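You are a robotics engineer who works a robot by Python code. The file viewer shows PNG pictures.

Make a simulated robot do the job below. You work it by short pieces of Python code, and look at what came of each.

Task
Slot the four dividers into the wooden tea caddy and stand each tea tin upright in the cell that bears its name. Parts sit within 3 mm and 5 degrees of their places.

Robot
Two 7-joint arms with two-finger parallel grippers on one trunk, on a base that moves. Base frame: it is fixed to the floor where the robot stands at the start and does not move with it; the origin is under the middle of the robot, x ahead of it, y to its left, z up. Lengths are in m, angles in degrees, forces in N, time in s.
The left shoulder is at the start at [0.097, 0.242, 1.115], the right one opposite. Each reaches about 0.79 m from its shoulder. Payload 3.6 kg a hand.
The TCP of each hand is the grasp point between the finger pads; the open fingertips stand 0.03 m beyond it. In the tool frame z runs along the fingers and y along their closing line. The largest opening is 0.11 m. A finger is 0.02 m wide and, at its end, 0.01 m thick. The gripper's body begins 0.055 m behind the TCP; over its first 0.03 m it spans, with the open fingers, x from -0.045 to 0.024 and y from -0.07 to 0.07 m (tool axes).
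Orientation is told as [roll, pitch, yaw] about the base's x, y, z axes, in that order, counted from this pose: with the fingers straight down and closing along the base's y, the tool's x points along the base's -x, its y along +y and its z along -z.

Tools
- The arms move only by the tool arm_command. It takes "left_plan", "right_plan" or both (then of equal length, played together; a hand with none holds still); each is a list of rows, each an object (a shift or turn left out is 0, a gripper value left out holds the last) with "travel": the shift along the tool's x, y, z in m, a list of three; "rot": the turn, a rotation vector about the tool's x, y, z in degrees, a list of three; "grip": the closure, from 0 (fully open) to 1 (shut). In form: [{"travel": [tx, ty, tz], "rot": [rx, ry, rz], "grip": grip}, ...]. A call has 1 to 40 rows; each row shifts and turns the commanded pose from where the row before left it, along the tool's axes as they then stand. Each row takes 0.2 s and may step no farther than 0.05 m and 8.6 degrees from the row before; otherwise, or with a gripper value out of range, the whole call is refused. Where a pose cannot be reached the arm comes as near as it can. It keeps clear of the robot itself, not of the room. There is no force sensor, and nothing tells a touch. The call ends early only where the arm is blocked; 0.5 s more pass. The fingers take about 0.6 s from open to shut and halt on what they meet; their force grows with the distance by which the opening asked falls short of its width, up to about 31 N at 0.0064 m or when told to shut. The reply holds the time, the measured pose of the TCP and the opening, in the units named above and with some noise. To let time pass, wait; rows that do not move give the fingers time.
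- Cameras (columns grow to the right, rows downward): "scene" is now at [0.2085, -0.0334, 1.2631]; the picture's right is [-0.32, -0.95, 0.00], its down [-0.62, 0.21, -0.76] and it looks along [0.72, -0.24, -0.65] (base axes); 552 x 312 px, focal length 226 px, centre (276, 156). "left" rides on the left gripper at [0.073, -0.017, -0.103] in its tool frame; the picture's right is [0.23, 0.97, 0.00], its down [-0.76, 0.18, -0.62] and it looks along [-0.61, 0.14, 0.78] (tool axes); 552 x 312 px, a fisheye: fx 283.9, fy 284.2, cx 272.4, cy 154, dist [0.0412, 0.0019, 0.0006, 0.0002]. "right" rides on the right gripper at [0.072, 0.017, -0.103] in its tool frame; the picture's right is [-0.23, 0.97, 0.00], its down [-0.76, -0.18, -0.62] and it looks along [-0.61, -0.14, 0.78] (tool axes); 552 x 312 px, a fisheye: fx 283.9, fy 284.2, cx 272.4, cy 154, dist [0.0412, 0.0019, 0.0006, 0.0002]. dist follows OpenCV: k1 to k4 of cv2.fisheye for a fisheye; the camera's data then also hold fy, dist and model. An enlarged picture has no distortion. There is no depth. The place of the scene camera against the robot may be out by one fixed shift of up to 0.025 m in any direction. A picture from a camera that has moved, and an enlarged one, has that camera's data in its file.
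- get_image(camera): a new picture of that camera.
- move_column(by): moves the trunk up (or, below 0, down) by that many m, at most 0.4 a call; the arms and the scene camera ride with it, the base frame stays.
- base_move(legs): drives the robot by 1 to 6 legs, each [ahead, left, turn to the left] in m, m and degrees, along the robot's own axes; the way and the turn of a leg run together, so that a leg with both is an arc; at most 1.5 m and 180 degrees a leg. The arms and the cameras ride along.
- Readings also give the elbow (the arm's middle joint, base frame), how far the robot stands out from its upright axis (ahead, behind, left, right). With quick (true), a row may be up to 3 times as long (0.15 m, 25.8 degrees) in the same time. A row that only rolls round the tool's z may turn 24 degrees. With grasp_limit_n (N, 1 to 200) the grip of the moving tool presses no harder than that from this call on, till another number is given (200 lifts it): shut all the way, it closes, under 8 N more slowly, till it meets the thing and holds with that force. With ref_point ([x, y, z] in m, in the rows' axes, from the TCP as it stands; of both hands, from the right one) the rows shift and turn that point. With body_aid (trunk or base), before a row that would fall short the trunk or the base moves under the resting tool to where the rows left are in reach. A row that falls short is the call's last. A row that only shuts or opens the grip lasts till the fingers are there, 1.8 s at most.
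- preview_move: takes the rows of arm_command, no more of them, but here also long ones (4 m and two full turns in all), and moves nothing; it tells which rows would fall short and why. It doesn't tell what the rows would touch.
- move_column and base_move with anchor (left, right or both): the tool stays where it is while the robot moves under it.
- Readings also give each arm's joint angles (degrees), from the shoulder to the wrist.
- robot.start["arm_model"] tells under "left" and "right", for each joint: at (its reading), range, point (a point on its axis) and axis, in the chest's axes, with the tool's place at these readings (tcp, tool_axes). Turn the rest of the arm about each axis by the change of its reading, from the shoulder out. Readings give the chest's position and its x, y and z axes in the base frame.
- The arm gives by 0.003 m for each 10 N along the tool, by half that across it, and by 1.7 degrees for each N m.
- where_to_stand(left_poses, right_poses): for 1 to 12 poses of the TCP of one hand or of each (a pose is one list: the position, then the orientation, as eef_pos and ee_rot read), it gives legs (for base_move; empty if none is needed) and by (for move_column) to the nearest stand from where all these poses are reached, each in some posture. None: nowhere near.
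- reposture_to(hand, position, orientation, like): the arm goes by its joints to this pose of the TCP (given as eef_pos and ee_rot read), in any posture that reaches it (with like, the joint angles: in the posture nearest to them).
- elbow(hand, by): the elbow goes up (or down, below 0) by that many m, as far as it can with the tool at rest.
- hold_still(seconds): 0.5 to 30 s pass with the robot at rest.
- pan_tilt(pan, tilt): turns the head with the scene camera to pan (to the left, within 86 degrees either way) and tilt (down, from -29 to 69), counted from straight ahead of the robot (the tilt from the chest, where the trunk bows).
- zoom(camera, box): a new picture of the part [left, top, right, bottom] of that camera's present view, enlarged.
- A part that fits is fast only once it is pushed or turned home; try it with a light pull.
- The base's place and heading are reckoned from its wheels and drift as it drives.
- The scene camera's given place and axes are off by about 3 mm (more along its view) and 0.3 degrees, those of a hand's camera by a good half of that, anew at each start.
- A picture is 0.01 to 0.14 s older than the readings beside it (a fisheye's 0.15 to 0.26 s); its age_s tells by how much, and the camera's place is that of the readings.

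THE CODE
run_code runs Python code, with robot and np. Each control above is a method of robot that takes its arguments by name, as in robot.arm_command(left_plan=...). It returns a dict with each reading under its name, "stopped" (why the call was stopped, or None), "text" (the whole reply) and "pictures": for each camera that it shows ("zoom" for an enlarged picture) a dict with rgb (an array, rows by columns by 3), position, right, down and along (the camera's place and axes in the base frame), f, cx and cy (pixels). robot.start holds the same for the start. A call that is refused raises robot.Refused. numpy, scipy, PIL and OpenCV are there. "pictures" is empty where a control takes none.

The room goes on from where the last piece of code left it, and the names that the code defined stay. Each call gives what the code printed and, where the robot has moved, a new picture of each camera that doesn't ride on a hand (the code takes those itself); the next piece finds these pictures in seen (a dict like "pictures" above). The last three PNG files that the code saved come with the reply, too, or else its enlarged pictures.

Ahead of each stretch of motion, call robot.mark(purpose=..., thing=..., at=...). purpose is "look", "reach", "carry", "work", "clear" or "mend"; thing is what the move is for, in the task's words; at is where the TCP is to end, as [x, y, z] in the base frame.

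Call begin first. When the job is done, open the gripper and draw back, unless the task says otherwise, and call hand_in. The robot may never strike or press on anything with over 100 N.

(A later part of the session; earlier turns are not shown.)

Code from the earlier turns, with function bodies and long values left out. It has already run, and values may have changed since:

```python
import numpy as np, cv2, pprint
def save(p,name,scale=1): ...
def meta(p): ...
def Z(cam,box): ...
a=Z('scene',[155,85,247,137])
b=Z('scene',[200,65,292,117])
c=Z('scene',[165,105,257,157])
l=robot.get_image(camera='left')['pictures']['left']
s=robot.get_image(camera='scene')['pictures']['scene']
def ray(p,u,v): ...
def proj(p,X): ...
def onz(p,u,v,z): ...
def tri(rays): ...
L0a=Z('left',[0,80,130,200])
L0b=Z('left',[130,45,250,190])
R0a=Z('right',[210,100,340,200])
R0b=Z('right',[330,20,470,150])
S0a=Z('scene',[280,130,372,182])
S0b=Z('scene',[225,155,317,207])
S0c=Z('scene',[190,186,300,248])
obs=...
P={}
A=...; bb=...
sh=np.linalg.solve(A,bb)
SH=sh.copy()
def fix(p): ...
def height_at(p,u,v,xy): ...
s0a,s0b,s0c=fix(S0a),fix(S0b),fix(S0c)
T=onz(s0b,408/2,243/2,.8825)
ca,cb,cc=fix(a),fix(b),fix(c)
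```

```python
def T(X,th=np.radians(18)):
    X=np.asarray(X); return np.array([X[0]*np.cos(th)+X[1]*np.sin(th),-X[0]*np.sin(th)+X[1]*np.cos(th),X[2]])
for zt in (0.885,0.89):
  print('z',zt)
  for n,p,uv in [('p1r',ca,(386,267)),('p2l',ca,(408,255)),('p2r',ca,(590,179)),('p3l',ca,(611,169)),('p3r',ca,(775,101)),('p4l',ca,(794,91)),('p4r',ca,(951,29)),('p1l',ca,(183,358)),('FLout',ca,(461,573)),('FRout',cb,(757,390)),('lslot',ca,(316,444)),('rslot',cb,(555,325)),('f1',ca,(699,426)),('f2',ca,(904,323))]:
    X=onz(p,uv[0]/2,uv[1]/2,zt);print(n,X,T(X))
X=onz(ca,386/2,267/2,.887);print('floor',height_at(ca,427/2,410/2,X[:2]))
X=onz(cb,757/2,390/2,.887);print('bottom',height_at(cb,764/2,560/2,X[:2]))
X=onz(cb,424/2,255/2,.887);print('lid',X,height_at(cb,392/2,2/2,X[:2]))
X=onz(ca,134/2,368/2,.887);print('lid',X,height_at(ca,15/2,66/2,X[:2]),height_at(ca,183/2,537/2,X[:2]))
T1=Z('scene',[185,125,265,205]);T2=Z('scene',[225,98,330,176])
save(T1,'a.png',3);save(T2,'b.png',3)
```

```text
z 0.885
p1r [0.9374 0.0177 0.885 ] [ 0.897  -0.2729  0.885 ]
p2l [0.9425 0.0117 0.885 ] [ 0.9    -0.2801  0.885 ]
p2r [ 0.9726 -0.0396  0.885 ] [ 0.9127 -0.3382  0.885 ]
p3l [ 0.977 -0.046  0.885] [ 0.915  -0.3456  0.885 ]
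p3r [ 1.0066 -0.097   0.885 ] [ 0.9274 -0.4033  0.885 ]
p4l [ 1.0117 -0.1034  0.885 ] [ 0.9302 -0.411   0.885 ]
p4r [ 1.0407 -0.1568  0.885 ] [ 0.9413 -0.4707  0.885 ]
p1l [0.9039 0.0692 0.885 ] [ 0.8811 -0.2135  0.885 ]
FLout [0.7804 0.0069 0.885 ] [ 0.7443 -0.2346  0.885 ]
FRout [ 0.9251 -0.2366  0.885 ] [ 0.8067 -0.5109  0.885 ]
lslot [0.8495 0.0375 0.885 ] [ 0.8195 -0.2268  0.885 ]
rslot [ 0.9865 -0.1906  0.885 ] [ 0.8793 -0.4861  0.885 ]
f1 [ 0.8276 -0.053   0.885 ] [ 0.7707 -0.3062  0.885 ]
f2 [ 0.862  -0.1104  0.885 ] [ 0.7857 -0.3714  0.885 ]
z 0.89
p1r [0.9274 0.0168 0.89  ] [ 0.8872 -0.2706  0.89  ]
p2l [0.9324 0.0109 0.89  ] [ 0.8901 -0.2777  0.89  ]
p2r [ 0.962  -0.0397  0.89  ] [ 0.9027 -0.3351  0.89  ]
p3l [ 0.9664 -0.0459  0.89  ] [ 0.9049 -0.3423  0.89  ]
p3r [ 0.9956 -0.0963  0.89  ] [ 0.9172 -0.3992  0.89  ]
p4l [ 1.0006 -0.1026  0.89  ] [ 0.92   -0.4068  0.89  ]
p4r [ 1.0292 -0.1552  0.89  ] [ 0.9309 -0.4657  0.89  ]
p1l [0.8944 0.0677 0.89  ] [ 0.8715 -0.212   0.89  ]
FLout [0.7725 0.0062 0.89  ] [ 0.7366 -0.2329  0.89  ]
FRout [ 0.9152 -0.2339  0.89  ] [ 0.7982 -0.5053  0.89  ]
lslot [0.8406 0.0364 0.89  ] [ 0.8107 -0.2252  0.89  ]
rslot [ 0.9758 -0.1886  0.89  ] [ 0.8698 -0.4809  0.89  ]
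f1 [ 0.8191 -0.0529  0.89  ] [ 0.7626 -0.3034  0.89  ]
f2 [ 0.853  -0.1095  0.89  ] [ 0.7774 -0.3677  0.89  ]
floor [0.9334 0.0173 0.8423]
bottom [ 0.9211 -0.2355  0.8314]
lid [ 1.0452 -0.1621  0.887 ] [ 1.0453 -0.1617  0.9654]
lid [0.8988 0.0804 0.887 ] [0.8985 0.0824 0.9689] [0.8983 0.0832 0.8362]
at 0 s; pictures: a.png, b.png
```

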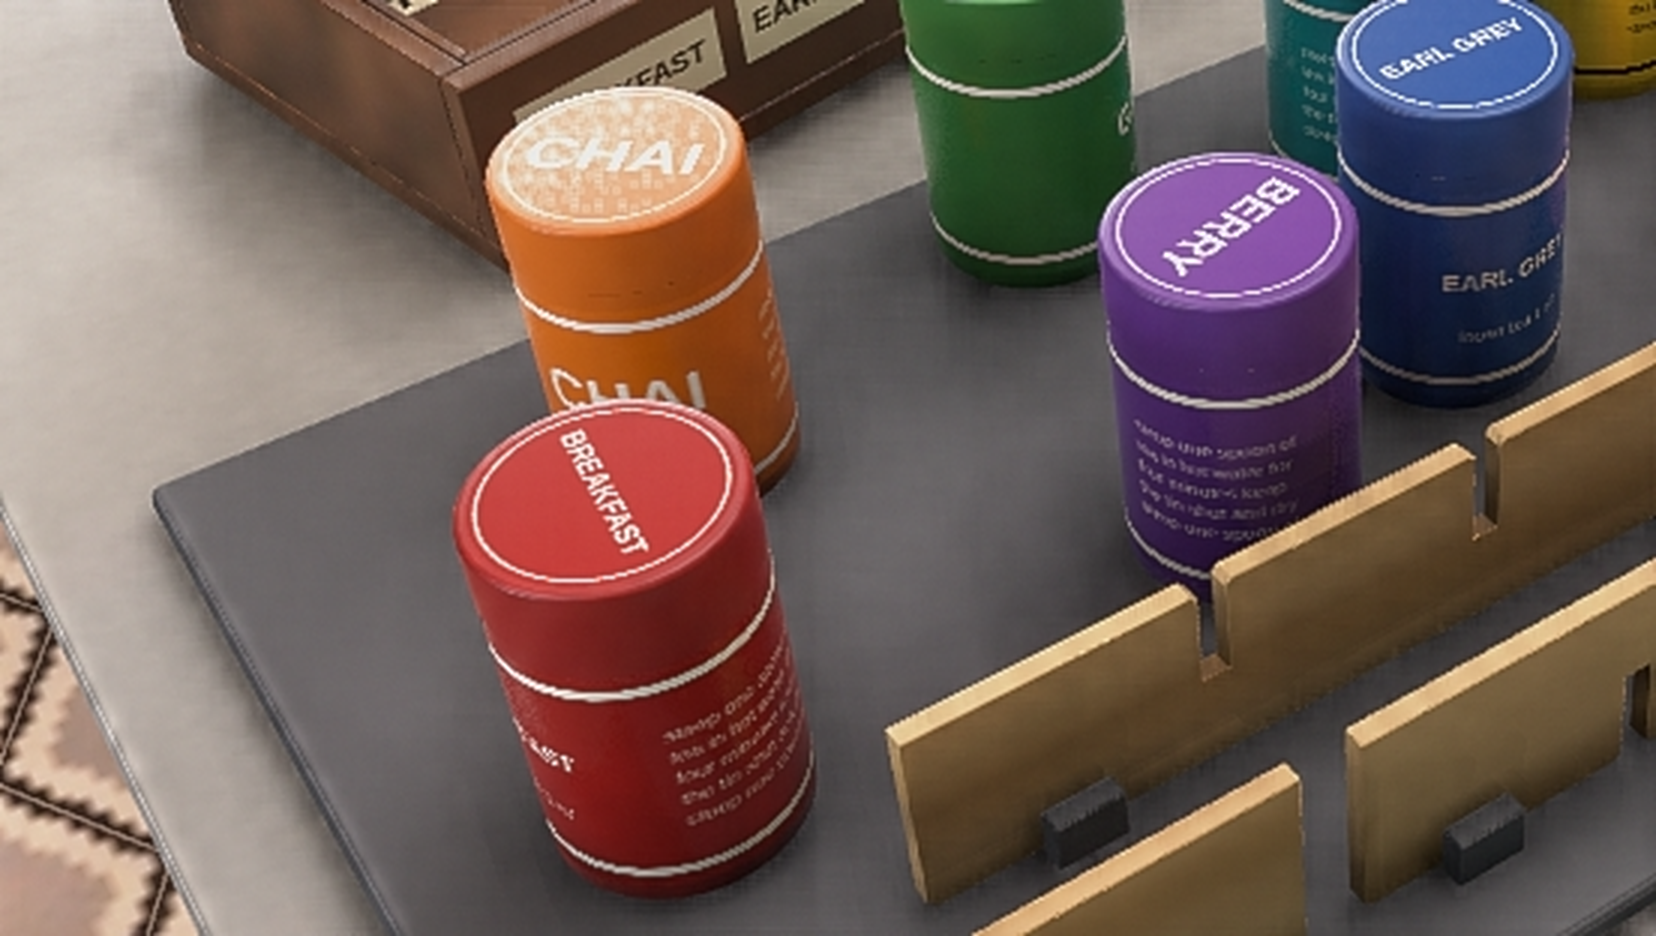

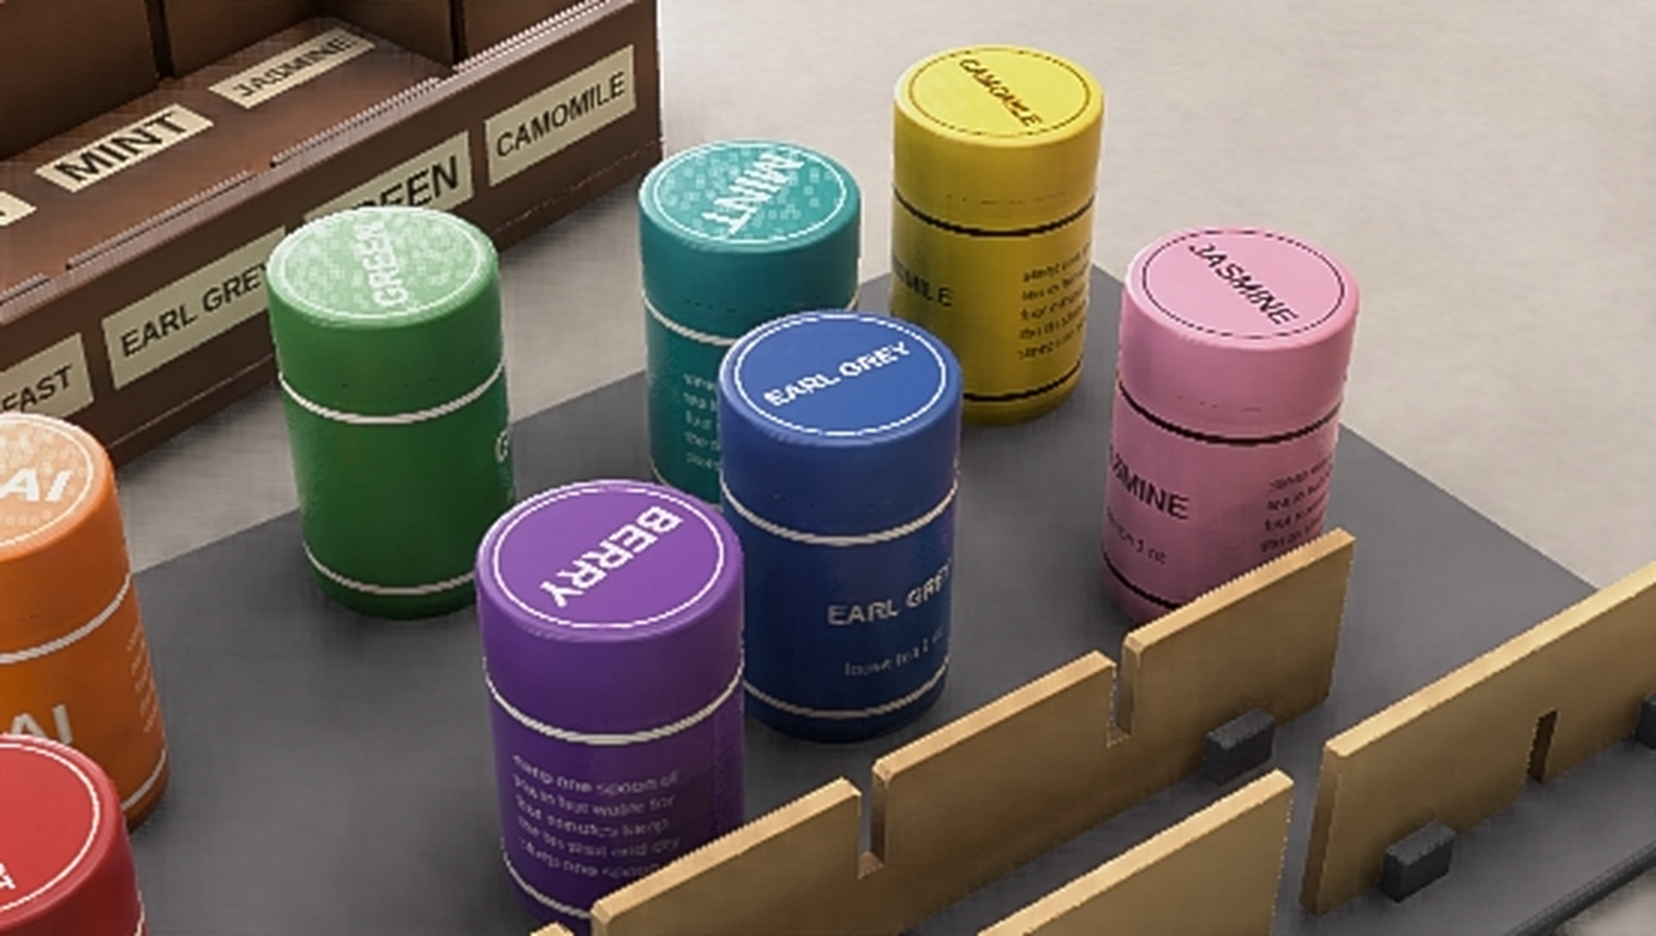

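```python
t1,t2=fix(T1),fix(T2)
print(tri([ray(L0a,375/2,853/2),ray(t2,1242/3,286/3)]))
tins0={'CHAI':(t1,615,155),'BREAKFAST':(t1,602,493),'BERRY':(t2,609,555),'EARL GREY':(t2,841,374),'GREEN':(t2,383,262),'MINT':(t2,750,193),'CAMOMILE':(t2,998,92),'JASMINE':(t2,1242,286)}
zt=tri([ray(L0a,375/2,853/2),ray(t2,1242/3,286/3)])[0][2]
for k,(p,u,v) in tins0.items():
    X=onz(p,u/3,v/3,zt);print(k,X,T(X))
print('dia',np.linalg.norm(onz(t2,476/3,570/3,zt-.003)-onz(t2,743/3,560/3,zt-.003)))
r_=robot.where_to_stand(right_poses=[[0.586,-0.181,0.90,0,0,108],[0.494,-0.058,0.90,0,0,108],[0.585,-0.335,0.90,0,0,108],[0.91,-0.075,0.90,0,0,121],[0.91,-0.075,0.90,0,0,31],[0.89,0.03,0.93,0,0,-14],[0.99,-0.145,0.93,0,0,-14]])
print(r_['text'])
r_=robot.where_to_stand(right_poses=[[0.586,-0.181,0.90,0,0,-72],[0.494,-0.058,0.90,0,0,-72],[0.585,-0.335,0.90,0,0,-72],[0.91,-0.075,0.90,0,0,-59],[0.91,-0.075,0.90,0,0,31],[0.89,0.03,0.93,0,0,-14],[0.99,-0.145,0.93,0,0,-14]])
print(r_['text'])
r_=robot.where_to_stand(left_poses=[[0.586,-0.181,0.90,0,0,-72],[0.494,-0.058,0.90,0,0,-72],[0.585,-0.335,0.90,0,0,-72],[0.91,-0.075,0.90,0,0,-59],[0.91,-0.075,0.90,0,0,31],[0.89,0.03,0.93,0,0,-14],[0.99,-0.145,0.93,0,0,-14]])
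print(r_['text'])
```

```text
(array([ 0.6735, -0.3   ,  0.922 ]), [np.float64(2.8938883547023576e-05), np.float64(2.8938883546859008e-05)])
CHAI [ 0.6879 -0.0276  0.922 ] [ 0.6457 -0.2388  0.922 ]
BREAKFAST [ 0.5853 -0.0152  0.922 ] [ 0.552  -0.1953  0.922 ]
BERRY [ 0.6244 -0.141   0.922 ] [ 0.5503 -0.3271  0.922 ]
EARL GREY [ 0.6692 -0.2044  0.922 ] [ 0.5733 -0.4012  0.922 ]
GREEN [ 0.7445 -0.1218  0.922 ] [ 0.6704 -0.3459  0.922 ]
MINT [ 0.7469 -0.2091  0.922 ] [ 0.6458 -0.4296  0.922 ]
CAMOMILE [ 0.7738 -0.2819  0.922 ] [ 0.6488 -0.5072  0.922 ]
JASMINE [ 0.6734 -0.3     0.922 ] [ 0.5478 -0.4934  0.922 ]
dia 0.05205083920798523
legs: [[0.525, 0.375, 0.0]]
by: -0.1
legs: [[0.525, 0.375, 0.0]]
by: -0.1
legs: [[0.375, 0.3, 0.0], [0.0, 0.0, -90.0]]
by: -0.1
at 0 s; pictures: scene
```

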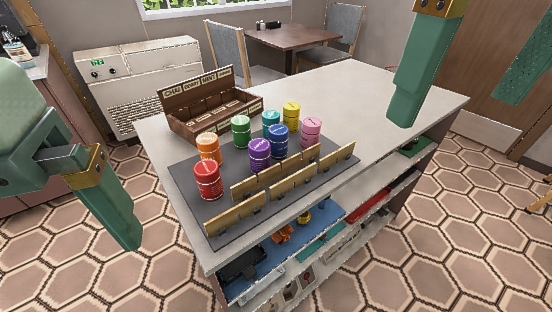

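```python
sf=fix(s)
for n,uv in [('cab1',(0,437)),('cab2',(125,378)),('cab3',(205,325)),('AC',(245,300))]:
    X=onz(sf,uv[0]/2,uv[1]/2,0.0);print(n,X,T(X))
for n,uv in [('cabL1',(900,412)),('cabL2',(1100,360))]:
    X=onz(l,uv[0]/2,uv[1]/2,0.0);print(n,X,T(X))
for n,uv in [('tBL',(264,242)),('tFL',(412,548)),('tFR',(941,196)),('tBR',(703,117))]:
    X=onz(sf,uv[0]/2,uv[1]/2,0.833);print(n,X,T(X))
X=onz(sf,90/2,153/2,0.9);print('counter corner',X,T(X))
from scipy.spatial.transform import Rotation as Rot
from scipy.optimize import least_squares
AM=robot.start['arm_model']
def fk(hand,q):
    m=AM[hand];R=np.eye(3);t=np.zeros(3);pts=[]
    for i in range(7):
        p=np.array(m['point'][i]);ax=np.array(m['axis'][i]);ax=ax/np.linalg.norm(ax)
        pts.append(R@p+t)
        Ri=Rot.from_rotvec(ax*np.radians(q[i]-m['at'][i])).as_matrix()
        t=R@(p-Ri@p)+t;R=R@Ri
    return R@np.array(m['tcp'])+t,R@np.array(m['tool_axes']).T,np.array(pts)
R0=np.diag([-1.,1,-1])
def Rof(rpy): return Rot.from_euler('xyz',rpy,degrees=True).as_matrix()@R0
cp=np.array(robot.start['chest position']);cR=np.array(robot.start['chest axes']).T
for h in('left','right'):
    p,R,pts=fk(h,robot.start[h+'_joint angles']);print(cp+cR@p,'\n',cR@R,'\n',cp+pts@cR.T)
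```

```text
cab1 [1.5753 1.3595 0.    ] [1.9183 0.8061 0.    ]
cab2 [1.7385 1.0696 0.    ] [1.9839 0.48   0.    ]
cab3 [1.9685 0.8615 0.    ] [2.1383 0.211  0.    ]
AC [2.0963 0.7335 0.    ] [2.2204 0.0498 0.    ]
cabL1 [1.3848 1.6996 0.    ] [1.8422 1.1885 0.    ]
cabL2 [0.9396 2.6721 0.    ] [1.7193 2.2509 0.    ]
tBL [1.0018 0.2086 0.833 ] [ 1.0173 -0.1112  0.833 ]
tFL [0.4112 0.0186 0.833 ] [ 0.3968 -0.1094  0.833 ]
tFR [ 0.7576 -1.0474  0.833 ] [ 0.3969 -1.2302  0.833 ]
tBR [ 1.332  -0.8712  0.833 ] [ 0.9976 -1.2402  0.833 ]
counter corner [1.3496 0.5397 0.9   ] [1.4503 0.0963 0.9   ]
[0.3369 0.0896 1.1109] 
 [[-1.0001 -0.0018 -0.0009]
 [-0.0018  1.     -0.0005]
 [ 0.0009 -0.0005 -1.0001]] 
 [[0.0972 0.1743 1.1154]
 [0.0972 0.2423 1.1154]
 [0.1552 0.2902 1.171 ]
 [0.3037 0.3771 1.3087]
 [0.3295 0.2845 1.3191]
 [0.3371 0.0897 1.301 ]
 [0.3371 0.0897 1.2459]]
[ 0.3287 -0.2465  1.1804] 
 [[-1.0001 -0.0025  0.0012]
 [-0.0025  1.     -0.0001]
 [-0.0012 -0.0001 -1.0001]] 
 [[ 0.0972 -0.1731  1.1154]
 [ 0.0972 -0.2411  1.1154]
 [ 0.137  -0.3202  1.1458]
 [ 0.2453 -0.4894  1.2364]
 [ 0.2846 -0.4205  1.2917]
 [ 0.3284 -0.2465  1.3703]
 [ 0.3285 -0.2465  1.3153]]
at 0 s; pictures: none, as the robot has not moved
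```

```python
for nm,poses in [('caddy',[[0.91,-0.075,0.90,0,0,-59],[0.99,-0.145,0.93,0,0,-14]]),('cad c',[[0.91,-0.075,0.90,0,0,31]]),('near',[[0.75,-0.25,0.90,0,0,0]]),('near2',[[0.8,-0.25,0.90,0,0,0]]),('near3',[[0.85,-0.25,0.90,0,0,0]]),('near4',[[0.7,-0.25,0.90,0,0,0]]),('near5',[[0.65,-0.25,0.90,0,0,0]])]:
    print(nm,robot.where_to_stand(right_poses=poses)['text'].replace('\n',' '),'|',robot.where_to_stand(left_poses=poses)['text'].replace('\n',' '))
for x in (0.35,0.42,0.5,0.58):
    print(x,robot.preview_move(right_plan=[{'travel':[-x,0,0.28]}])['text'])
```

```text
caddy legs: [[0.525, 0.375, 0.0]] by: 0.0 | legs: [[0.225, -0.225, 0.0], [0.0, 0.0, -60.0]] by: 0.0
cad c legs: [[0.375, 0.3, 0.0]] by: 0.0 | legs: [[0.225, -0.225, 0.0], [0.0, 0.0, -15.0]] by: -0.1
near legs: [[0.15, -0.075, 0.0]] by: -0.1 | legs: [[0.225, -0.3, 0.0]] by: 0.0
near2 legs: [[0.15, 0.075, 0.0], [0.0, 0.0, 15.0]] by: -0.1 | legs: [[0.225, -0.225, 0.0], [0.0, 0.0, -15.0]] by: 0.0
near3 legs: [[0.15, -0.075, 0.0], [0.0, 0.0, 30.0]] by: -0.1 | legs: [[0.3, -0.375, 0.0]] by: 0.0
near4 legs: [[0.15, -0.075, 0.0]] by: 0.0 | legs: [[0.225, -0.225, 0.0]] by: 0.0
near5 legs: [[0.075, 0.0, 0.0]] by: 0.0 | legs: [[0.15, -0.225, 0.0]] by: 0.0
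0.35 right hand would fall short: row 1 (row 1: joint 7 at its end (1 is at the shoulder); short by 0.084 m and 0.0 degrees; another posture of the arm reaches the last pose; with body_aid the robot looks for a place from which the rows are in reach)
0.42 right hand would fall short: row 1 (row 1: joint 7 at its end (1 is at the shoulder); short by 0.187 m and 0.0 degrees; the last pose is in reach with the trunk moved by -0.15 m; with body_aid the robot looks for a place from which the rows are in reach)
0.5 right hand would fall short: row 1 (row 1: joint 7 at its end (1 is at the shoulder); short by 0.288 m and 1.0 degrees; no clear posture reaches the last pose from here; it does with the base 0.2 m ahead and 0.0 to the left; with body_aid the robot looks for a place from which the rows are in reach)
0.58 right hand would fall short: row 1 (row 1: joint 7 at its end (1 is at the shoulder); short by 0.385 m and 1.0 degrees; no clear posture reaches the last pose from here; it does with the base 0.2 m ahead and 0.0 to the left and the trunk moved by -0.15; with body_aid the robot looks for a place from which the rows are in reach)
at 0 s; pictures: scene
```

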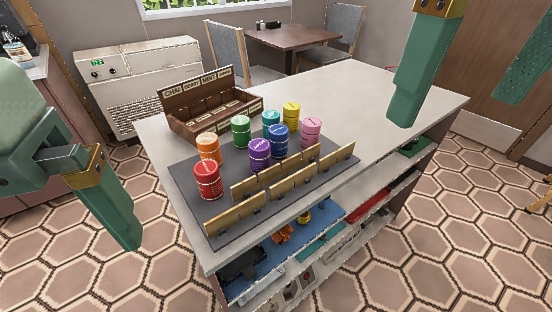

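```python
pl=np.array(robot.start['left_eef_pos']);Rl=Rof(robot.start['left_ee_rot'])
def intool(p,u,v,pos,R,ax,val):
    o,d=ray(p,u,v);o=R.T@(o-pos);d=R.T@d;return o+d*(val-o[ax])/d[ax]
for uv in [(185,327),(108,440),(918,438),(957,520),(130,460),(948,549)]:
    print(uv,intool(l,uv[0]/2,uv[1]/2,pl,Rl,0,0.024),intool(l,uv[0]/2,uv[1]/2,pl,Rl,2,-0.055))
print('tip',intool(l,348/2,150/2,pl,Rl,1,-0.055),intool(l,347/2,215/2,pl,Rl,1,-0.055),intool(l,747/2,234/2,pl,Rl,1,0.055),intool(l,724/2,285/2,pl,Rl,1,0.055))
g=Z('scene',[0,40,200,260]);save(g,'a.png',2)
g2=Z('scene',[370,0,552,140]);save(g2,'b.png',2)
```

```text
(185, 327) [ 0.024  -0.0467 -0.0567] [ 0.0222 -0.0479 -0.055 ]
(108, 440) [ 0.024  -0.0473 -0.0744] [-0.0094 -0.071  -0.055 ]
(918, 438) [ 0.024   0.0563 -0.0559] [ 0.0231  0.0577 -0.055 ]
(957, 520) [ 0.024   0.0559 -0.071 ] [-0.0005  0.0918 -0.055 ]
(130, 460) [ 0.024  -0.0438 -0.0759] [-0.014 -0.068 -0.055]
(948, 549) [ 0.024   0.0512 -0.0755] [-0.0129  0.1014 -0.055 ]
tip [ 0.0005 -0.055   0.046 ] [-0.0228 -0.055   0.0484] [0.0116 0.055  0.0224] [-0.0048  0.055   0.0214]
at 0 s; pictures: a.png, b.png
```

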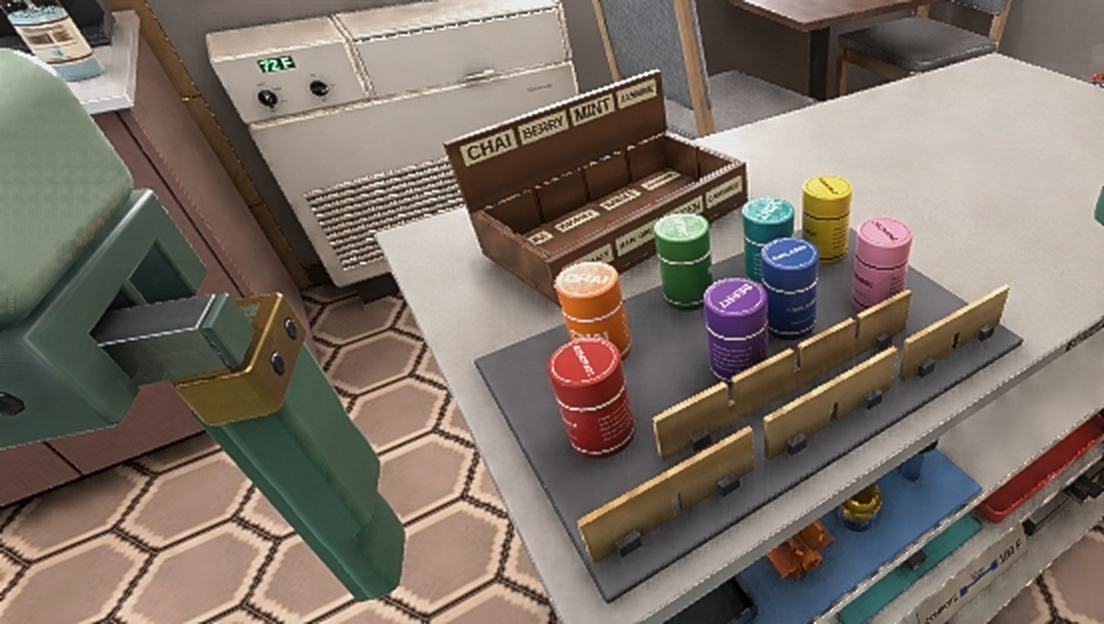

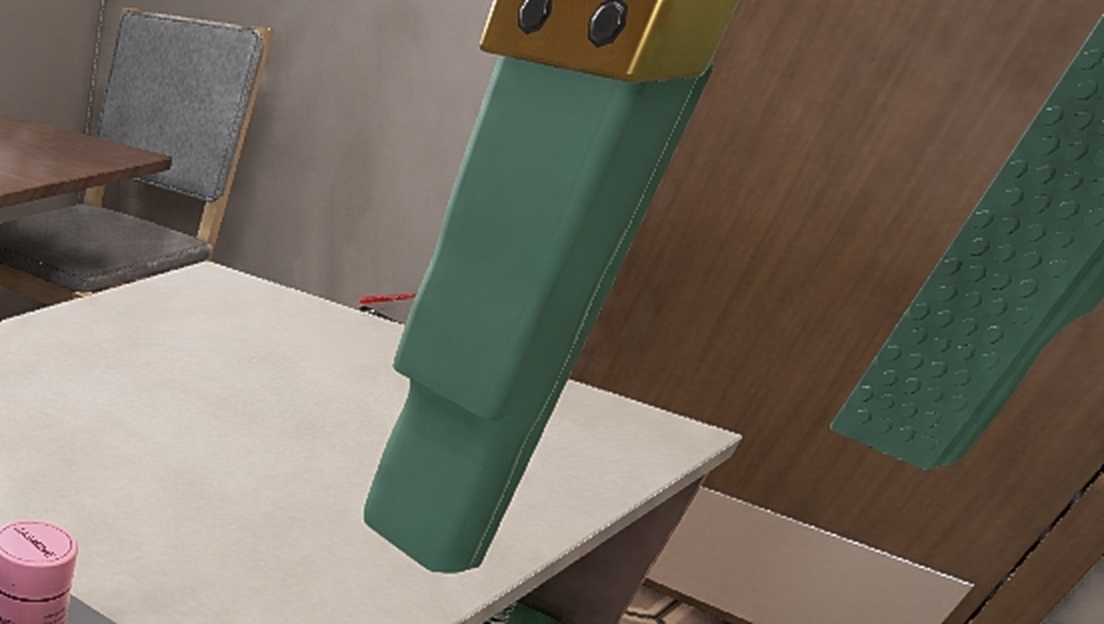

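```python
for i in range(5):
    r_=robot.get_image(camera='left')
    print({k:v for k,v in r_.items() if k not in('pictures','text')}, r_['pictures']['left']['position'],r_['pictures']['left']['along'])
print(r_['text'])
print([m for m in dir(robot) if not m.startswith('_')])
for i in range(4):
    r_=robot.preview_move(left_plan=[{'travel':[0,0,0.01]}]); print({k:v for k,v in r_.items() if k not in('pictures',)})
```

```text
{'stopped': None, 'taken': ''} [0.265  0.0747 1.2115] [ 0.6062  0.1411 -0.7827]
{'stopped': None, 'taken': ''} [0.265  0.0747 1.2115] [ 0.6062  0.1411 -0.7827]
{'stopped': None, 'taken': ''} [0.265  0.0747 1.2115] [ 0.6062  0.1411 -0.7827]
{'stopped': None, 'taken': ''} [0.265  0.0747 1.2115] [ 0.6062  0.1411 -0.7827]
{'stopped': None, 'taken': ''} [0.265  0.0747 1.2115] [ 0.6062  0.1411 -0.7827]
taken
['Refused', 'start']
{'stopped': None, 'text': 'every row is in reach', 'every row is in reach': ''}
{'stopped': None, 'text': 'every row is in reach', 'every row is in reach': ''}
{'stopped': None, 'text': 'every row is in reach', 'every row is in reach': ''}
{'stopped': None, 'text': 'every row is in reach', 'every row is in reach': ''}
at 0 s; pictures: scene
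```

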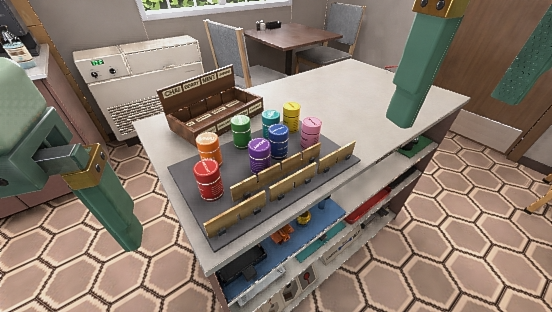

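```python
pr=np.array(robot.start['right_eef_pos']);Rr=Rof(robot.start['right_ee_rot'])
prc=R0b['position']-Rr@np.array([0.072,0.017,-0.103])
for uv in [(285,552),(328,541),(385,535),(420,553),(470,605),(528,670),(615,673),(640,688),(740,795),(1010,1055)]:
    print(uv,intool(R0b,uv[0]/2,uv[1]/2,prc,Rr,0,0.010))
print(intool(R0b,283/2,757/2,prc,Rr,0,-0.010))
plc=L0b['position']-Rl@np.array([0.073,-0.017,-0.103])
for uv in [(472,270),(425,258),(365,247),(320,265),(260,335),(208,406),(100,412),(75,428),(0,505)]:
    print(uv,intool(L0b,uv[0]/2,uv[1]/2,plc,Rl,0,0.010))
print(intool(L0b,472/2,505/2,plc,Rl,0,-0.010))
```

```text
(285, 552) [0.01   0.0548 0.0281]
(328, 541) [0.01   0.0583 0.0284]
(385, 535) [0.01   0.0625 0.0273]
(420, 553) [0.01   0.0637 0.0228]
(470, 605) [0.01   0.0638 0.0127]
(528, 670) [0.01   0.0636 0.0018]
(615, 673) [ 0.01    0.0682 -0.0008]
(640, 688) [ 0.01    0.0687 -0.0033]
(740, 795) [ 0.01    0.0682 -0.0172]
(1010, 1055) [ 0.01    0.0684 -0.0421]
[-0.01   0.055  0.029]
(472, 270) [ 0.01   -0.0534  0.0281]
(425, 258) [ 0.01   -0.0567  0.0284]
(365, 247) [ 0.01   -0.0607  0.0281]
(320, 265) [ 0.01   -0.0623  0.024 ]
(260, 335) [ 0.01   -0.0622  0.0127]
(208, 406) [ 0.01   -0.0616  0.0028]
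(100, 412) [ 0.01   -0.0665 -0.0002]
(75, 428) [ 0.01   -0.0669 -0.0024]
(0, 505) [ 0.01   -0.0669 -0.0114]
[-0.01   -0.0537  0.0296]
at 0 s; pictures: none, as the robot has not moved
```

```python
def Rz(a): return Rot.from_euler('z',a,degrees=True).as_matrix()
def rows_long(p0,R_0,wps):
    rows=[];p,R=np.array(p0,float),R_0
    for q,Rq in wps:
        q=np.array(q,float)
        rows.append({'travel':(R.T@(q-p)).tolist(),'rot':np.degrees(Rot.from_matrix(R.T@Rq).as_rotvec()).tolist()})
        p,R=q,Rq
    return rows
def inrobot(st,X,Y,z,yaw):
    v=Rz(-st[2])@np.array([X-st[0],Y-st[1],z]); return v,Rof([0,0,yaw-st[2]])
aL=np.array([-np.sin(np.radians(12.7)),np.cos(np.radians(12.7))]);aD=np.array([np.cos(np.radians(12.7)),np.sin(np.radians(12.7))]);C0=np.array([0.843,-0.353])
def route(ys=-90):
    w=[(0.502,-0.354,1.0,-90),(0.502,-0.354,.9,-90),(0.502,-0.354,1.03,-90),(*C0,1.03,-77),(*C0,.9,-77),(*C0,1.0,-77)]
    for Y,k in [(-0.499,-1),(-0.353,0),(-0.208,1)]:
        c=C0+aL*k*0.0668-0.02*aD
        w+=[(0.452,Y+.02,1.0,ys),(0.452,Y+.02,.9,ys),(0.452,Y+.02,1.03,ys),(*c,1.03,12.7),(*c,.9,12.7),(*c,1.0,12.7)]
    return w
def route2(y1=-45):
    w=[]
    for (X,Y),k,rw in [((0.548,-0.493),-1.5,1),((0.646,-0.239),1.5,1),((0.552,-0.195),1.5,-1),((0.649,-0.507),-1.5,-1)]:
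        c=C0+aL*k*0.0668+rw*0.0334*aD
        w+=[(X,Y,1.0,y1),(X,Y,.93,y1),(X,Y,1.05,y1),(*c,1.05,-20),(*c,.93,-20),(*c,1.0,-20)]
    return w
for st in [(0.50,0.19,-115),(0.46,0.19,-105),(0.42,0.17,-95),(0.55,0.19,-105)]:
    print(st,'shoulder',np.array(st[:2])+(Rz(st[2])@[0.097,0.242,0])[:2])
    for nm,w in [('div',route()),('tins',route2())]:
        try:
            print('  ',nm,robot.preview_move(left_plan=rows_long(pl,Rl,[inrobot(st,*x) for x in w]))['text'][:500])
        except robot.Refused as e:
            try: print('  ',nm,'(18)',robot.preview_move(left_plan=rows_long(pl,Rl,[inrobot(st,*x) for x in w[:18]]))['text'][:500])
            except robot.Refused as e: print(e)
```

```text
(0.5, 0.19, -115) shoulder [ 0.6783 -0.0002]
   div (18) left hand would fall short: row 10, 11, 12 (row 10: joint 1, 3, 7 at its end (1 is at the shoulder); short by 0.022 m and 6.0 degrees; another posture of the arm reaches the last pose; with body_aid the robot looks for a place from which the rows are in reach)
   tins left hand would fall short: row 8, 10, 11, 12, 13, 14, 15, 16, 17, 18, 19 (row 8: joint 4 at its end (1 is at the shoulder); short by 0.012 m and 0.0 degrees; another posture of the arm reaches the last pose; with body_aid the robot looks for a place from which the rows are in reach)
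(0.46, 0.19, -105) shoulder [0.6686 0.0337]
   div (18) left hand would fall short: row 16 (row 16: joint 1, 3, 7 at its end (1 is at the shoulder); short by 0.005 m and 2.0 degrees; another posture of the arm reaches the last pose; with body_aid the robot looks for a place from which the rows are in reach)
   tins left hand would fall short: row 10, 11, 16 (row 10: joint 1, 5, 7 at its end (1 is at the shoulder); short by 0.101 m and 12.0 degrees; another posture of the arm reaches the last pose; with body_aid the robot looks for a place from which the rows are in reach)
(0.42, 0.17, -95) shoulder [0.6526 0.0523]
   div (18) every row is in reach
   tins every row is in reach
(0.55, 0.19, -105) shoulder [0.7586 0.0337]
   div (18) left hand would fall short: row 16, 17, 18 (row 16: joint 3, 7 at its end (1 is at the shoulder); short by 0.022 m and 6.0 degrees; another posture of the arm reaches the last pose; with body_aid the robot looks for a place from which the rows are in reach)
   tins left hand would fall short: row 10, 11 (row 10: joint 1, 7 at its end (1 is at the shoulder); short by 0.042 m and 5.0 degrees; another posture of the arm reaches the last pose; with body_aid the robot looks for a place from which the rows are in reach)
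at 0 s; pictures: scene
```

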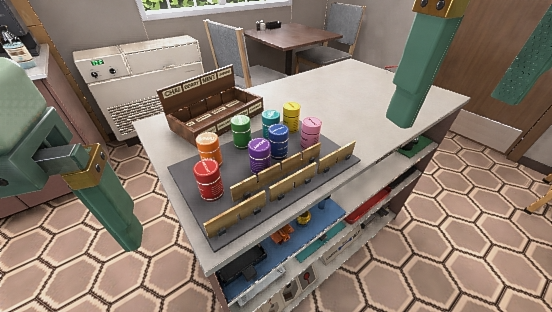

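```python
RNG=np.array(AM['left']['range'])
def ik(hand,p,R,q0,cp,cR,elz=None,w=0.0):
    pc=cR.T@(np.array(p)-cp);Rc=cR.T@R
    def res(q):
        pp,RR,pts=fk(hand,q)
        r=[(pp-pc)*100,Rot.from_matrix(RR.T@Rc).as_rotvec()*20]
        if elz is not None: r.append([(swivel(cp+pts@cR.T)-elz)*0.1])
        else: r.append((q-q0)*1e-4)
        return np.concatenate(r)
    s_=least_squares(res,np.array(q0,float));return s_.x,s_.cost
def swivel(P):
    S,E,W=P[1],P[3],P[5];n=(W-S)/np.linalg.norm(W-S)
    up=np.array([0,0,1.])-n*n[2];up/=np.linalg.norm(up);lf=np.cross(up,n)
    return np.degrees(np.arctan2((E-S)@lf,(E-S)@up))  # 0 = elbow up, 90 = out to the left
q0=np.array(robot.start['left_joint angles'])
print('swivel now',swivel(cp+fk('left',q0)[2]@cR.T))
cp0=cp-np.array([0.0005,0.0022,0])
st=(0.44,0.17,-97)
keys=[('L',0.502,-0.354,.9,-90),('Lp',*C0,.9,-77),('C',0.452,-.48,.9,-90),('A',0.452,-.19,.9,-90),('Cp',*(C0-aL*.067-.02*aD),.9,12.7),('Ap',*(C0+aL*.067-.02*aD),.9,12.7),('Apup',*(C0+aL*.067-.02*aD),1.03,12.7),('BRK',.552,-.195,.93,-60),('CHAIp',*(C0+aL*.1+.033*aD),.93,-20),('JASp',*(C0-aL*.1+.033*aD),.93,-20)]
for br,seed in [('cur',q0),('alt',np.array([146,31,-96,122,70,102,30.]))]:
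  for sw in (40,70,95):
    print(br,sw)
    for n,*x in keys:
        p,R=inrobot(st,*x);q,c=ik('left',p,R,seed,cp0,cR,sw)
        print('   ',n,np.round(q),round(c,4),'margin',np.round(np.min(np.minimum(q-RNG[:,0],RNG[:,1]-q))))
```

```text
swivel now 64.70913528749593
cur 40
    L [ 135.   15. -141.  100.  139.  -59.   80.] 0.0 margin 6.0
    Lp [ 157.   50. -178.   99.  140.  -59.   46.] 0.0 margin -31.0
    C [ 118.    1. -138.   51.  159.  -80.   63.] 0.0 margin 5.0
    A [ 141.    8. -131.  127.  122.  -50.  117.] 0.0 margin 16.0
    Cp [ 141.   46. -165.   80.  148.  -67.  131.] 0.0 margin -18.0
    Ap [ 168.   50. -186.  116.  129.  -53.  146.] 0.0 margin -39.0
    Apup [ 186.   40. -189.  113.  154.  -71.  139.] 0.0 margin -42.0
    BRK [ 153.   25. -143.  139.  122.  -50.  134.] 0.0 margin 4.0
    CHAIp [ 186.   49. -204.  121.  133.  -55.  104.] 0.0 margin -57.0
    JASp [ 138.   47. -164.   64.  157.  -77.   89.] 0.0 margin -17.0
cur 70
    L [ 116.   29. -113.  100.  125.  -86.   99.] 0.0 margin 34.0
    Lp [ 143.   71. -145.   99.  125.  -86.   65.] 0.0 margin 2.0
    C [ 108.    8. -110.   51.  135.  -94.   76.] 0.0 margin 29.0
    A [ 118.   21. -110.  127.  117.  -83.  134.] 0.0 margin 17.0
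    Cp [ 123.   62. -126.   80.  129.  -89.  149.] 0.0 margin 21.0
    Ap [-16. 106.  14. 116. 120. -84. 165.] 0.0 margin 7.0
    Apup [  5. 116.  10. 113. 144. -98. 165.] 0.0 margin 7.0
    BRK [ 128.   42. -115.  139.  121.  -84.  153.] 0.0 margin 5.0
    CHAIp [ 28. 108. -27. 121. 125. -86. 125.] 0.0 margin 23.0
    JASp [ 124.   60. -126.   64.  136.  -95.  105.] 0.0 margin 21.0
cur 95
    L [  95.   32.  -85.  100.  121. -112.  111.] 0.0 margin 43.0
    Lp [  76.   77.  -63.   99.  121. -112.   77.] 0.0 margin 43.0
    C [  98.    9.  -86.   51.  120. -109.   84.] 0.0 margin 32.0
    A [  95.   25.  -88.  127.  121. -114.  147.] 0.0 margin 17.0
    Cp [ -90.  115.  104.   80.  120. -111.  160.] 0.0 margin -24.0
    Ap [  50.   82.  -38.  116.  121. -113.  178.] 0.0 margin -6.0
    Apup [ 143.   81. -114.  113.  147. -128.  187.] 0.0 margin -15.0
    BRK [  97.   46.  -83.  139.  129. -117.  169.] 0.0 margin 3.0
    CHAIp [ 133.   97. -117.  121.  127. -116.  140.] 0.0 margin 23.0
    JASp [  98.   63.  -81.   64.  124. -114.  116.] 0.0 margin 40.0
alt 40
    L [ 135.   15. -141.  100.  139.  -59.   80.] 0.0 margin 6.0
    Lp [ 157.   50. -178.   99.  -72.   59. -166.] 0.0 margin -31.0
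    C [ 118.  361. -138.   51.  -67.   80.  197.] 0.0 margin -214.0
    A [ 141.    8. -131.  127.  122.  -50.  117.] 0.0 margin 16.0
    Cp [ 141.   46. -165.   80. -212.  293. -229.] 0.0 margin -129.0
    Ap [ 168.   50. -186.  116.  -78.   53.  -62.] 0.0 margin -39.0
    Apup [ 186.   40. -189.  113.  -65.   71.  -80.] 0.0 margin -42.0
    BRK [ 153.   25. -143.  139.  122.  -50.  134.] 0.0 margin 4.0
    CHAIp [ 186.   49. -204.  121.  -76.   55. -105.] 0.0 margin -57.0
    JASp [ 318.  133. -344.   64.  -67.   77. -134.] 0.0 margin -197.0
alt 70
    L [ 116.   29. -113.  100.  125.  -86.   99.] 0.0 margin 34.0
    Lp [123.  64.  53. 284. -50. -89.  54.] 0.0 margin -140.0
    C [ 108.    8. -110.   51.  135.  -94.   76.] 0.0 margin 29.0
    A [ 118.   21. -110.  127.  117.  -83.  134.] 0.0 margin 17.0
    Cp [ 123.   62. -126.   80. -231.  271. -211.] 0.0 margin -107.0
    Ap [ 164.   74. -166.  116. -108.   84.  -63.] 0.0 margin -19.0
    Apup [ 365.  116. -350.  113. -216.  262. -195.] 0.0 margin -203.0
    BRK [ 128.   42. -115.  139.  121.  -84.  153.] 0.0 margin 5.0
    CHAIp [ 208.   72. -207.  121. -105.   86. -105.] 0.0 margin -60.0
    JASp [ 304.  120. -306.   64. -102.   95. -132.] 0.0 margin -159.0
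alt 95
    L [  95.   32.  -85.  100.  121. -112.  111.] 0.0 margin 43.0
    Lp [  88.   67.  105.  284.   48.  110. -187.] 0.0 margin -140.0
    C [  98.    9.  -86.   51.  120. -109.   84.] 0.0 margin 32.0
    A [  95.   25.  -88.  127.  121. -114.  147.] 0.0 margin 17.0
    Cp [ 270.  115. -256.   80. -240.  249. -200.] 0.0 margin -109.0
    Ap [ 230.   98. -218.  116. -133.  113.  -76.] 0.0 margin -71.0
    Apup [ 143.   81. -114.  113. -213.  232. -173.] 0.0 margin -68.0
    BRK [  97.   46.  -83.  139.  129. -117.  169.] 0.0 margin 3.0
    CHAIp [ 313.   83. -297.  121. -130.  116. -118.] 0.0 margin -150.0
    JASp [ 278.  117. -261.   64. -236.  246. -244.] 0.0 margin -114.0
at 0 s; pictures: none, as the robot has not moved
```

```python
qr0=np.array(robot.start['right_joint angles'])
print('swivel now',swivel(cp+fk('right',qr0)[2]@cR.T))
keys+= [('CAM',.649,-.507,.93,-45),('CHAI',.646,-.239,.93,-45),('BRKp',*(C0+aL*.1-.033*aD),.93,-32)]
for st in [(0.78,0.22,-65),(0.82,0.19,-78)]:
  print(st,'shoulder',np.array(st[:2])+(Rz(st[2])@[0.097,-0.242,0])[:2],'lefthand',np.array(st[:2])+(Rz(st[2])@[0.337,0.088,0])[:2])
  for sw in (-70,-90):
    print(sw)
    for n,*x in keys:
        p,R=inrobot(st,*x);q,c=ik('right',p,R,np.array([110,40,-100,100,-125,95,-90.]),cp0,cR,sw)
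        print('   ',n,np.round(q),round(c,4),'margin',np.round(np.min(np.minimum(q-RNG[:,0],RNG[:,1]-q))))
  w=route()
  for nm,ww in [('div1',w[:12]),('div2',w[:3]+w[12:]),('tins',route2())]:
        try: print('  ',nm,robot.preview_move(right_plan=rows_long(pr,Rr,[inrobot(st,*x) for x in ww]))['text'][:500])
        except robot.Refused as e: print(e)
```

```text
swivel now -97.59817480473723
(0.78, 0.22, -65) shoulder [0.6017 0.0298] lefthand [ 1.0022 -0.0482]
-70
    L [-534.   77.  531.  109. -106.   85. -162.] 0.0 margin -468.0
    Lp [ 116.   34. -115.   94. -104.   87. -138.] 0.0 margin 32.0
    C [ 127.   70. -132.   68. -102.   91. -189.] 0.0 margin -17.0
    A [  74.  124.  -80.  139. -114.   82. -162.] 0.0 margin 5.0
    Cp [ 113.   31. -114.   75. -102.   90. -244.] 0.0 margin -72.0
    Ap [ 120.   41. -117.  112. -107.   84. -216.] 0.0 margin -44.0
    Apup [ 136.   41. -114.  109.  -96.   99. -227.] 0.0 margin -55.0
    BRK [  47.  113.  -44.  147. -109.   84. -168.] 0.0 margin -3.0
    CHAIp [ 122.   33. -113.  114. -104.   87. -175.] 0.0 margin -3.0
    JASp [ 112.   18. -111.   55. -102.   97. -220.] 0.0 margin -48.0
    CAM [ 118.   48. -119.   64. -102.   95. -217.] 0.0 margin -45.0
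    CHAI [ 161.   68. -155.  138. -108.   84. -168.] 0.0 margin -8.0
    BRKp [ 127.   45. -118.  121. -105.   86. -168.] 0.0 margin 4.0
-90
    L [ 167.   93. -158.  109. -127.  107. -171.] 0.0 margin -11.0
    Lp [ 100.   37.  -91.   94. -126.  107. -145.] 0.0 margin 27.0
    C [  94.   73.  -84.   68. -125.  106. -195.] 0.0 margin -23.0
    A [ 107.  124.  -98.  139. -130.  107. -174.] 0.0 margin -2.0
    Cp [ 100.   33.  -90.   75. -126.  106. -250.] 0.0 margin -78.0
    Ap [  99.   45.  -91.  112. -127.  107. -225.] 0.0 margin -53.0
    Apup [ 116.   44.  -87.  109. -119.  122. -233.] 0.0 margin -61.0
    BRK [ 101.  105.  -87.  147. -124.  110. -179.] 0.0 margin -7.0
    CHAIp [ 103.   37.  -90.  114. -125.  110. -183.] 0.0 margin -11.0
    JASp [ 103.   19.  -90.   55. -125.  110. -225.] 0.0 margin -53.0
    CAM [ 103.   51.  -90.   64. -125.  110. -222.] 0.0 margin -50.0
    CHAI [ 105.   79.  -91.  138. -125.  110. -177.] 0.0 margin -5.0
    BRKp [ 103.   49.  -90.  121. -125.  110. -177.] 0.0 margin -5.0
   div1 right hand would fall short: row 1, 2, 7, 8, 9, 10, 11, 12 (row 1: joint 1, 7 at its end (1 is at the shoulder); short by 0.158 m and 13.0 degrees; another posture of the arm reaches the last pose; with body_aid the robot looks for a place from which the rows are in reach)
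   div2 right hand would fall short: row 1, 2, 4, 6, 7, 8, 9, 10, 12, 13, 14, 15 (row 1: joint 1, 7 at its end (1 is at the shoulder); short by 0.158 m and 13.0 degrees; another posture of the arm reaches the last pose; with body_aid the robot looks for a place from which the rows are in reach)
   tins right hand would fall short: row 1, 2, 3, 4, 5, 6, 7, 9, 10, 11, 12, 13, 14, 15, 16, 17, 18, 19, 20, 21, 22, 23, 24 (row 1: joint 1, 7 at its end (1 is at the shoulder); short by 0.331 m and 17.0 degrees; another posture of the arm reaches the last pose; with body_aid the robot looks for a place from which the rows are in reach)
(0.82, 0.19, -78) shoulder [0.6035 0.0448] lefthand [ 0.9761 -0.1213]
-70
    L [ 141.   69. -143.  105. -106.   85. -164.] 0.0 margin 4.0
    Lp [ 114.   21. -111.   90. -104.   87. -141.] 0.0 margin 31.0
    C [ 115.   55. -119.   61. -102.   92. -193.] 0.0 margin -21.0
    A [  56.  111.  -60.  136. -113.   82. -163.] 0.0 margin 8.0
    Cp [ 111.   17. -111.   70. -102.   91. -247.] 0.0 margin -75.0
    Ap [ 118.   29. -113.  109. -107.   84. -219.] 0.0 margin -47.0
    Apup [ 131.   30. -106.  106.  -97.   99. -230.] 0.0 margin -58.0
    BRK [ 550.   71. -545.  143. -108.   84. -170.] 0.0 margin -398.0
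    CHAIp [ 120.   22. -109.  112. -104.   87. -178.] 0.0 margin -6.0
    JASp [ 111.    3. -109.   49. -102.   98. -225.] 0.0 margin -53.0
    CAM [ 114.   33. -114.   58. -102.   97. -221.] 0.0 margin -49.0
    CHAI [ 140.   59. -132.  134. -107.   85. -171.] 0.0 margin 1.0
    BRKp [ 123.   33. -112.  118. -105.   86. -171.] 0.0 margin 1.0
-90
    L [  93.   76.  -84.  105. -127.  107. -173.] 0.0 margin -1.0
    Lp [ 100.   24.  -91.   90. -126.  107. -148.] 0.0 margin 24.0
    C [  98.   57.  -88.   61. -125.  106. -198.] 0.0 margin -26.0
    A [ 110.  108. -102.  136. -129.  107. -174.] 0.0 margin -2.0
    Cp [ 100.   19.  -91.   70. -125.  106. -253.] 0.0 margin -81.0
    Ap [ 100.   32.  -91.  109. -127.  107. -228.] 0.0 margin -56.0
    Apup [ 113.   31.  -84.  106. -120.  122. -237.] 0.0 margin -65.0
    BRK [ 212.   90. -198.  143. -124.  110. -180.] 0.0 margin -51.0
    CHAIp [ 103.   24.  -90.  112. -125.  110. -186.] 0.0 margin -14.0
    JASp [ 103.    4.  -90.   49. -125.  110. -229.] 0.0 margin -57.0
    CAM [ 103.   35.  -90.   58. -125.  110. -226.] 0.0 margin -54.0
    CHAI [ 103.   66.  -90.  134. -125.  110. -180.] 0.0 margin -8.0
    BRKp [ 103.   36.  -90.  118. -125.  110. -180.] 0.0 margin -8.0
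   div1 right hand would fall short: row 3, 7, 8, 9, 10, 11, 12 (row 3: joint 3, 7 at its end (1 is at the shoulder); short by 0.033 m and 0.0 degrees; another posture of the arm reaches the last pose; with body_aid the robot looks for a place from which the rows are in reach)
   div2 right hand would fall short: row 3, 4, 5, 6, 7, 8, 9, 10, 11, 12, 13, 14, 15 (row 3: joint 3, 7 at its end (1 is at the shoulder); short by 0.033 m and 0.0 degrees; another posture of the arm reaches the last pose; with body_aid the robot looks for a place from which the rows are in reach)
   tins right hand would fall short: row 1, 2, 3, 4, 5, 6, 7, 8, 9, 10, 11, 12, 13, 14, 15, 16, 17, 18, 19, 20, 21, 22, 23, 24 (row 1: joint 1, 7 at its end (1 is at the shoulder); short by 0.311 m and 28.0 degrees; another posture of the arm reaches the last pose; with body_aid the robot looks for a place from which the rows are in reach)
at 0 s; pictures: scene
```

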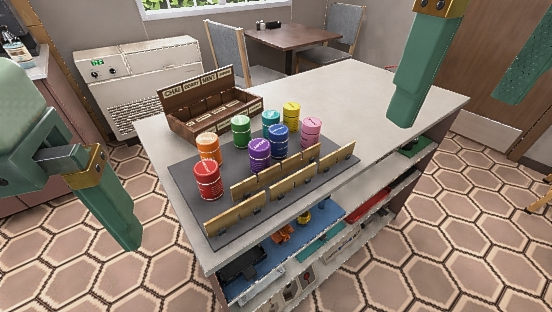

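```python
def seg(a,b):
    # split big yaw changes
    return a,b
def expand(w):
    out=[w[0]]
    for x in w[1:]:
        if abs(x[3]-out[-1][3])>170: out.append(tuple((np.array(x)+np.array(out[-1]))/2))
        out.append(x)
    return out
def pp(P,y1,c,y2,z=.9,zc=1.01): return [(*P,zc-.03,y1),(*P,z,y1),(*P,zc,y1),(*c,zc,y2),(*c,z,y2),(*c,zc-.02,y2)]
cs=lambda k:C0+aL*k*.0668-.02*aD
cell=lambda k,r:C0+aL*k*.0668+r*.0334*aD
R1=pp((.502,-.354),-90,C0,-77)+pp((.452,-.228),-90,cs(1),-167.3)+pp((.452,-.333),-270,cs(0),-167.3)
R2=[(*cs(0),1.0,-167.3)]+pp((.452,-.479),-270,cs(-1),-167.3)+pp((.646,-.239),-135,cell(1.5,1),-135,.93,1.04)+pp((.55,-.327),-135,cell(.5,1),-135,.93,1.04)
R3=pp((.548,-.493),-135,cell(-1.5,1),-135,.93,1.04)+pp((.552,-.195),-122,cell(1.5,-1),-122,.93,1.04)+pp((.649,-.507),-122,cell(-1.5,-1),-122,.93,1.04)
for st in [(0.41,0.16,-90),(0.42,0.16,-94),(0.44,0.165,-94),(0.43,0.17,-98),(0.45,0.17,-100)]:
    print(st,'shoulder',np.array(st[:2])+(Rz(st[2])@[0.097,0.242,0])[:2])
    for nm,w in [('1',R1),('2',R2),('3',R3)]:
        try: print('  ',nm,robot.preview_move(left_plan=rows_long(pl,Rl,[inrobot(st,*x) for x in expand(w)]))['text'][:200])
        except robot.Refused as e: print(e)
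```

```text
(0.41, 0.16, -90) shoulder [0.652 0.063]
   1 every row is in reach
   2 every row is in reach
   3 every row is in reach
(0.42, 0.16, -94) shoulder [0.6546 0.0464]
   1 every row is in reach
   2 every row is in reach
   3 every row is in reach
(0.44, 0.165, -94) shoulder [0.6746 0.0514]
   1 every row is in reach
   2 every row is in reach
   3 every row is in reach
(0.43, 0.17, -98) shoulder [0.6561 0.0403]
   1 every row is in reach
   2 every row is in reach
   3 every row is in reach
(0.45, 0.17, -100) shoulder [0.6715 0.0325]
   1 every row is in reach
   2 every row is in reach
   3 every row is in reach
at 0 s; pictures: scene
```

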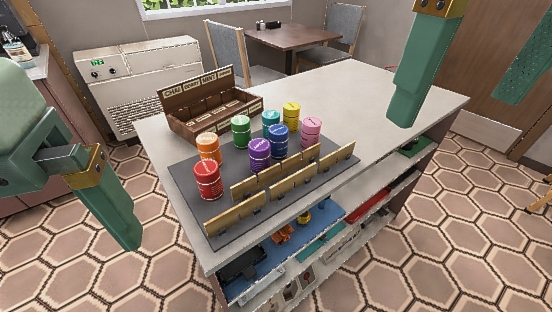

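```python
robot.mark(purpose='reach',thing='long divider (stand at the side of the table)',at=[0.522,-0.013,1.11])
r1=robot.base_move(legs=[[0.106,0.497,-78]])
print(r1['text'])
```

```text
time: 4.2
left_eef_pos: [0.5103, -0.021, 1.1101]
left_ee_rot: [0.0, 0.1, -81.1]
left_gripper_width: 0.11
left_joint angles: [146.2, 30.8, -96.4, 122.8, 162.3, -102.1, 119.6]
left_elbow: [0.7899, 0.0565, 1.3088]
right_eef_pos: [0.1768, -0.0649, 1.1792]
right_ee_rot: [0.1, 0.2, -81.3]
right_gripper_width: 0.11
right_joint angles: [139.8, 57.6, -77.7, 121.5, -108.8, 150.3, -166.3]
right_elbow: [-0.0752, -0.0179, 1.2358]
trunk travel left (down, up): [-0.232, 0.531]
robot x, y, heading: [0.3751, 0.2984, -81.4]
stands out: [0.395, 0.305, 0.438, 0.557]
chest position: [0.3827, 0.2209, 1.1179]
chest axes: [[0.1501, -0.9649, -0.2156], [0.9881, 0.1536, 0.0002], [0.0329, -0.2131, 0.9765]]
head pan, tilt: [-18.7, 40.6]
cut short: leg 1
at 4 s; pictures: scene
```

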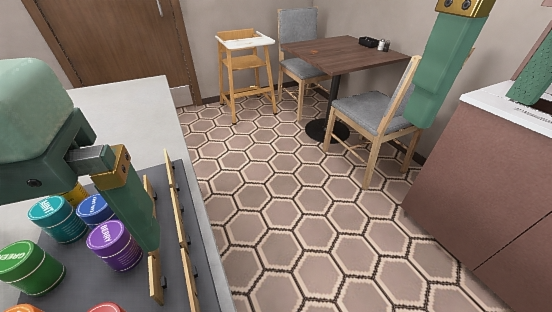

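```python
print(r1['stopped'],{k:v for k,v in r1.items() if k not in('text','pictures')})
print(meta(r1['pictures']['scene']) if r1['pictures'] else None)
robot.mark(purpose='look',thing='tea caddy and dividers',at=[0.510,-0.021,1.11])
r2=robot.pan_tilt(pan=36,tilt=46)
print(r2['text'])
```

```text
None {'stopped': None, 'time': 4.2, 'left_eef_pos': [0.5103, -0.021, 1.1101], 'left_ee_rot': [0.0, 0.1, -81.1], 'left_gripper_width': 0.11, 'left_joint angles': [146.2, 30.8, -96.4, 122.8, 162.3, -102.1, 119.6], 'left_elbow': [0.7899, 0.0565, 1.3088], 'right_eef_pos': [0.1768, -0.0649, 1.1792], 'right_ee_rot': [0.1, 0.2, -81.3], 'right_gripper_width': 0.11, 'right_joint angles': [139.8, 57.6, -77.7, 121.5, -108.8, 150.3, -166.3], 'right_elbow': [-0.0752, -0.0179, 1.2358], 'trunk travel left (down, up)': [-0.232, 0.531], 'robot x, y, heading': [0.3751, 0.2984, -81.4], 'stands out': [0.395, 0.305, 0.438, 0.557], 'chest position': [0.3827, 0.2209, 1.1179], 'chest axes': [[0.1501, -0.9649, -0.2156], [0.9881, 0.1536, 0.0002], [0.0329, -0.2131, 0.9765]], 'head pan, tilt': [-18.7, 40.6], 'cut short': 'leg 1'}
None
time: 5.9
left_eef_pos: [0.5104, -0.021, 1.11]
left_ee_rot: [0.0, 0.1, -81.1]
left_gripper_width: 0.11
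left_joint angles: [146.2, 30.8, -96.4, 122.8, 162.3, -102.1, 119.6]
left_elbow: [0.7899, 0.0565, 1.3088]
right_eef_pos: [0.1769, -0.0649, 1.1792]
right_ee_rot: [0.1, 0.2, -81.3]
right_gripper_width: 0.11
right_joint angles: [139.8, 57.6, -77.7, 121.5, -108.8, 150.3, -166.3]
right_elbow: [-0.075, -0.0206, 1.236]
trunk travel left (down, up): [-0.232, 0.531]
robot x, y, heading: [0.375, 0.2984, -81.4]
stands out: [0.395, 0.305, 0.438, 0.557]
chest position: [0.3827, 0.2208, 1.1179]
chest axes: [[0.1501, -0.9649, -0.2157], [0.9881, 0.1537, 0.0001], [0.0331, -0.2131, 0.9765]]
head pan, tilt: [36.1, 45.9]
at 6 s; pictures: scene
```

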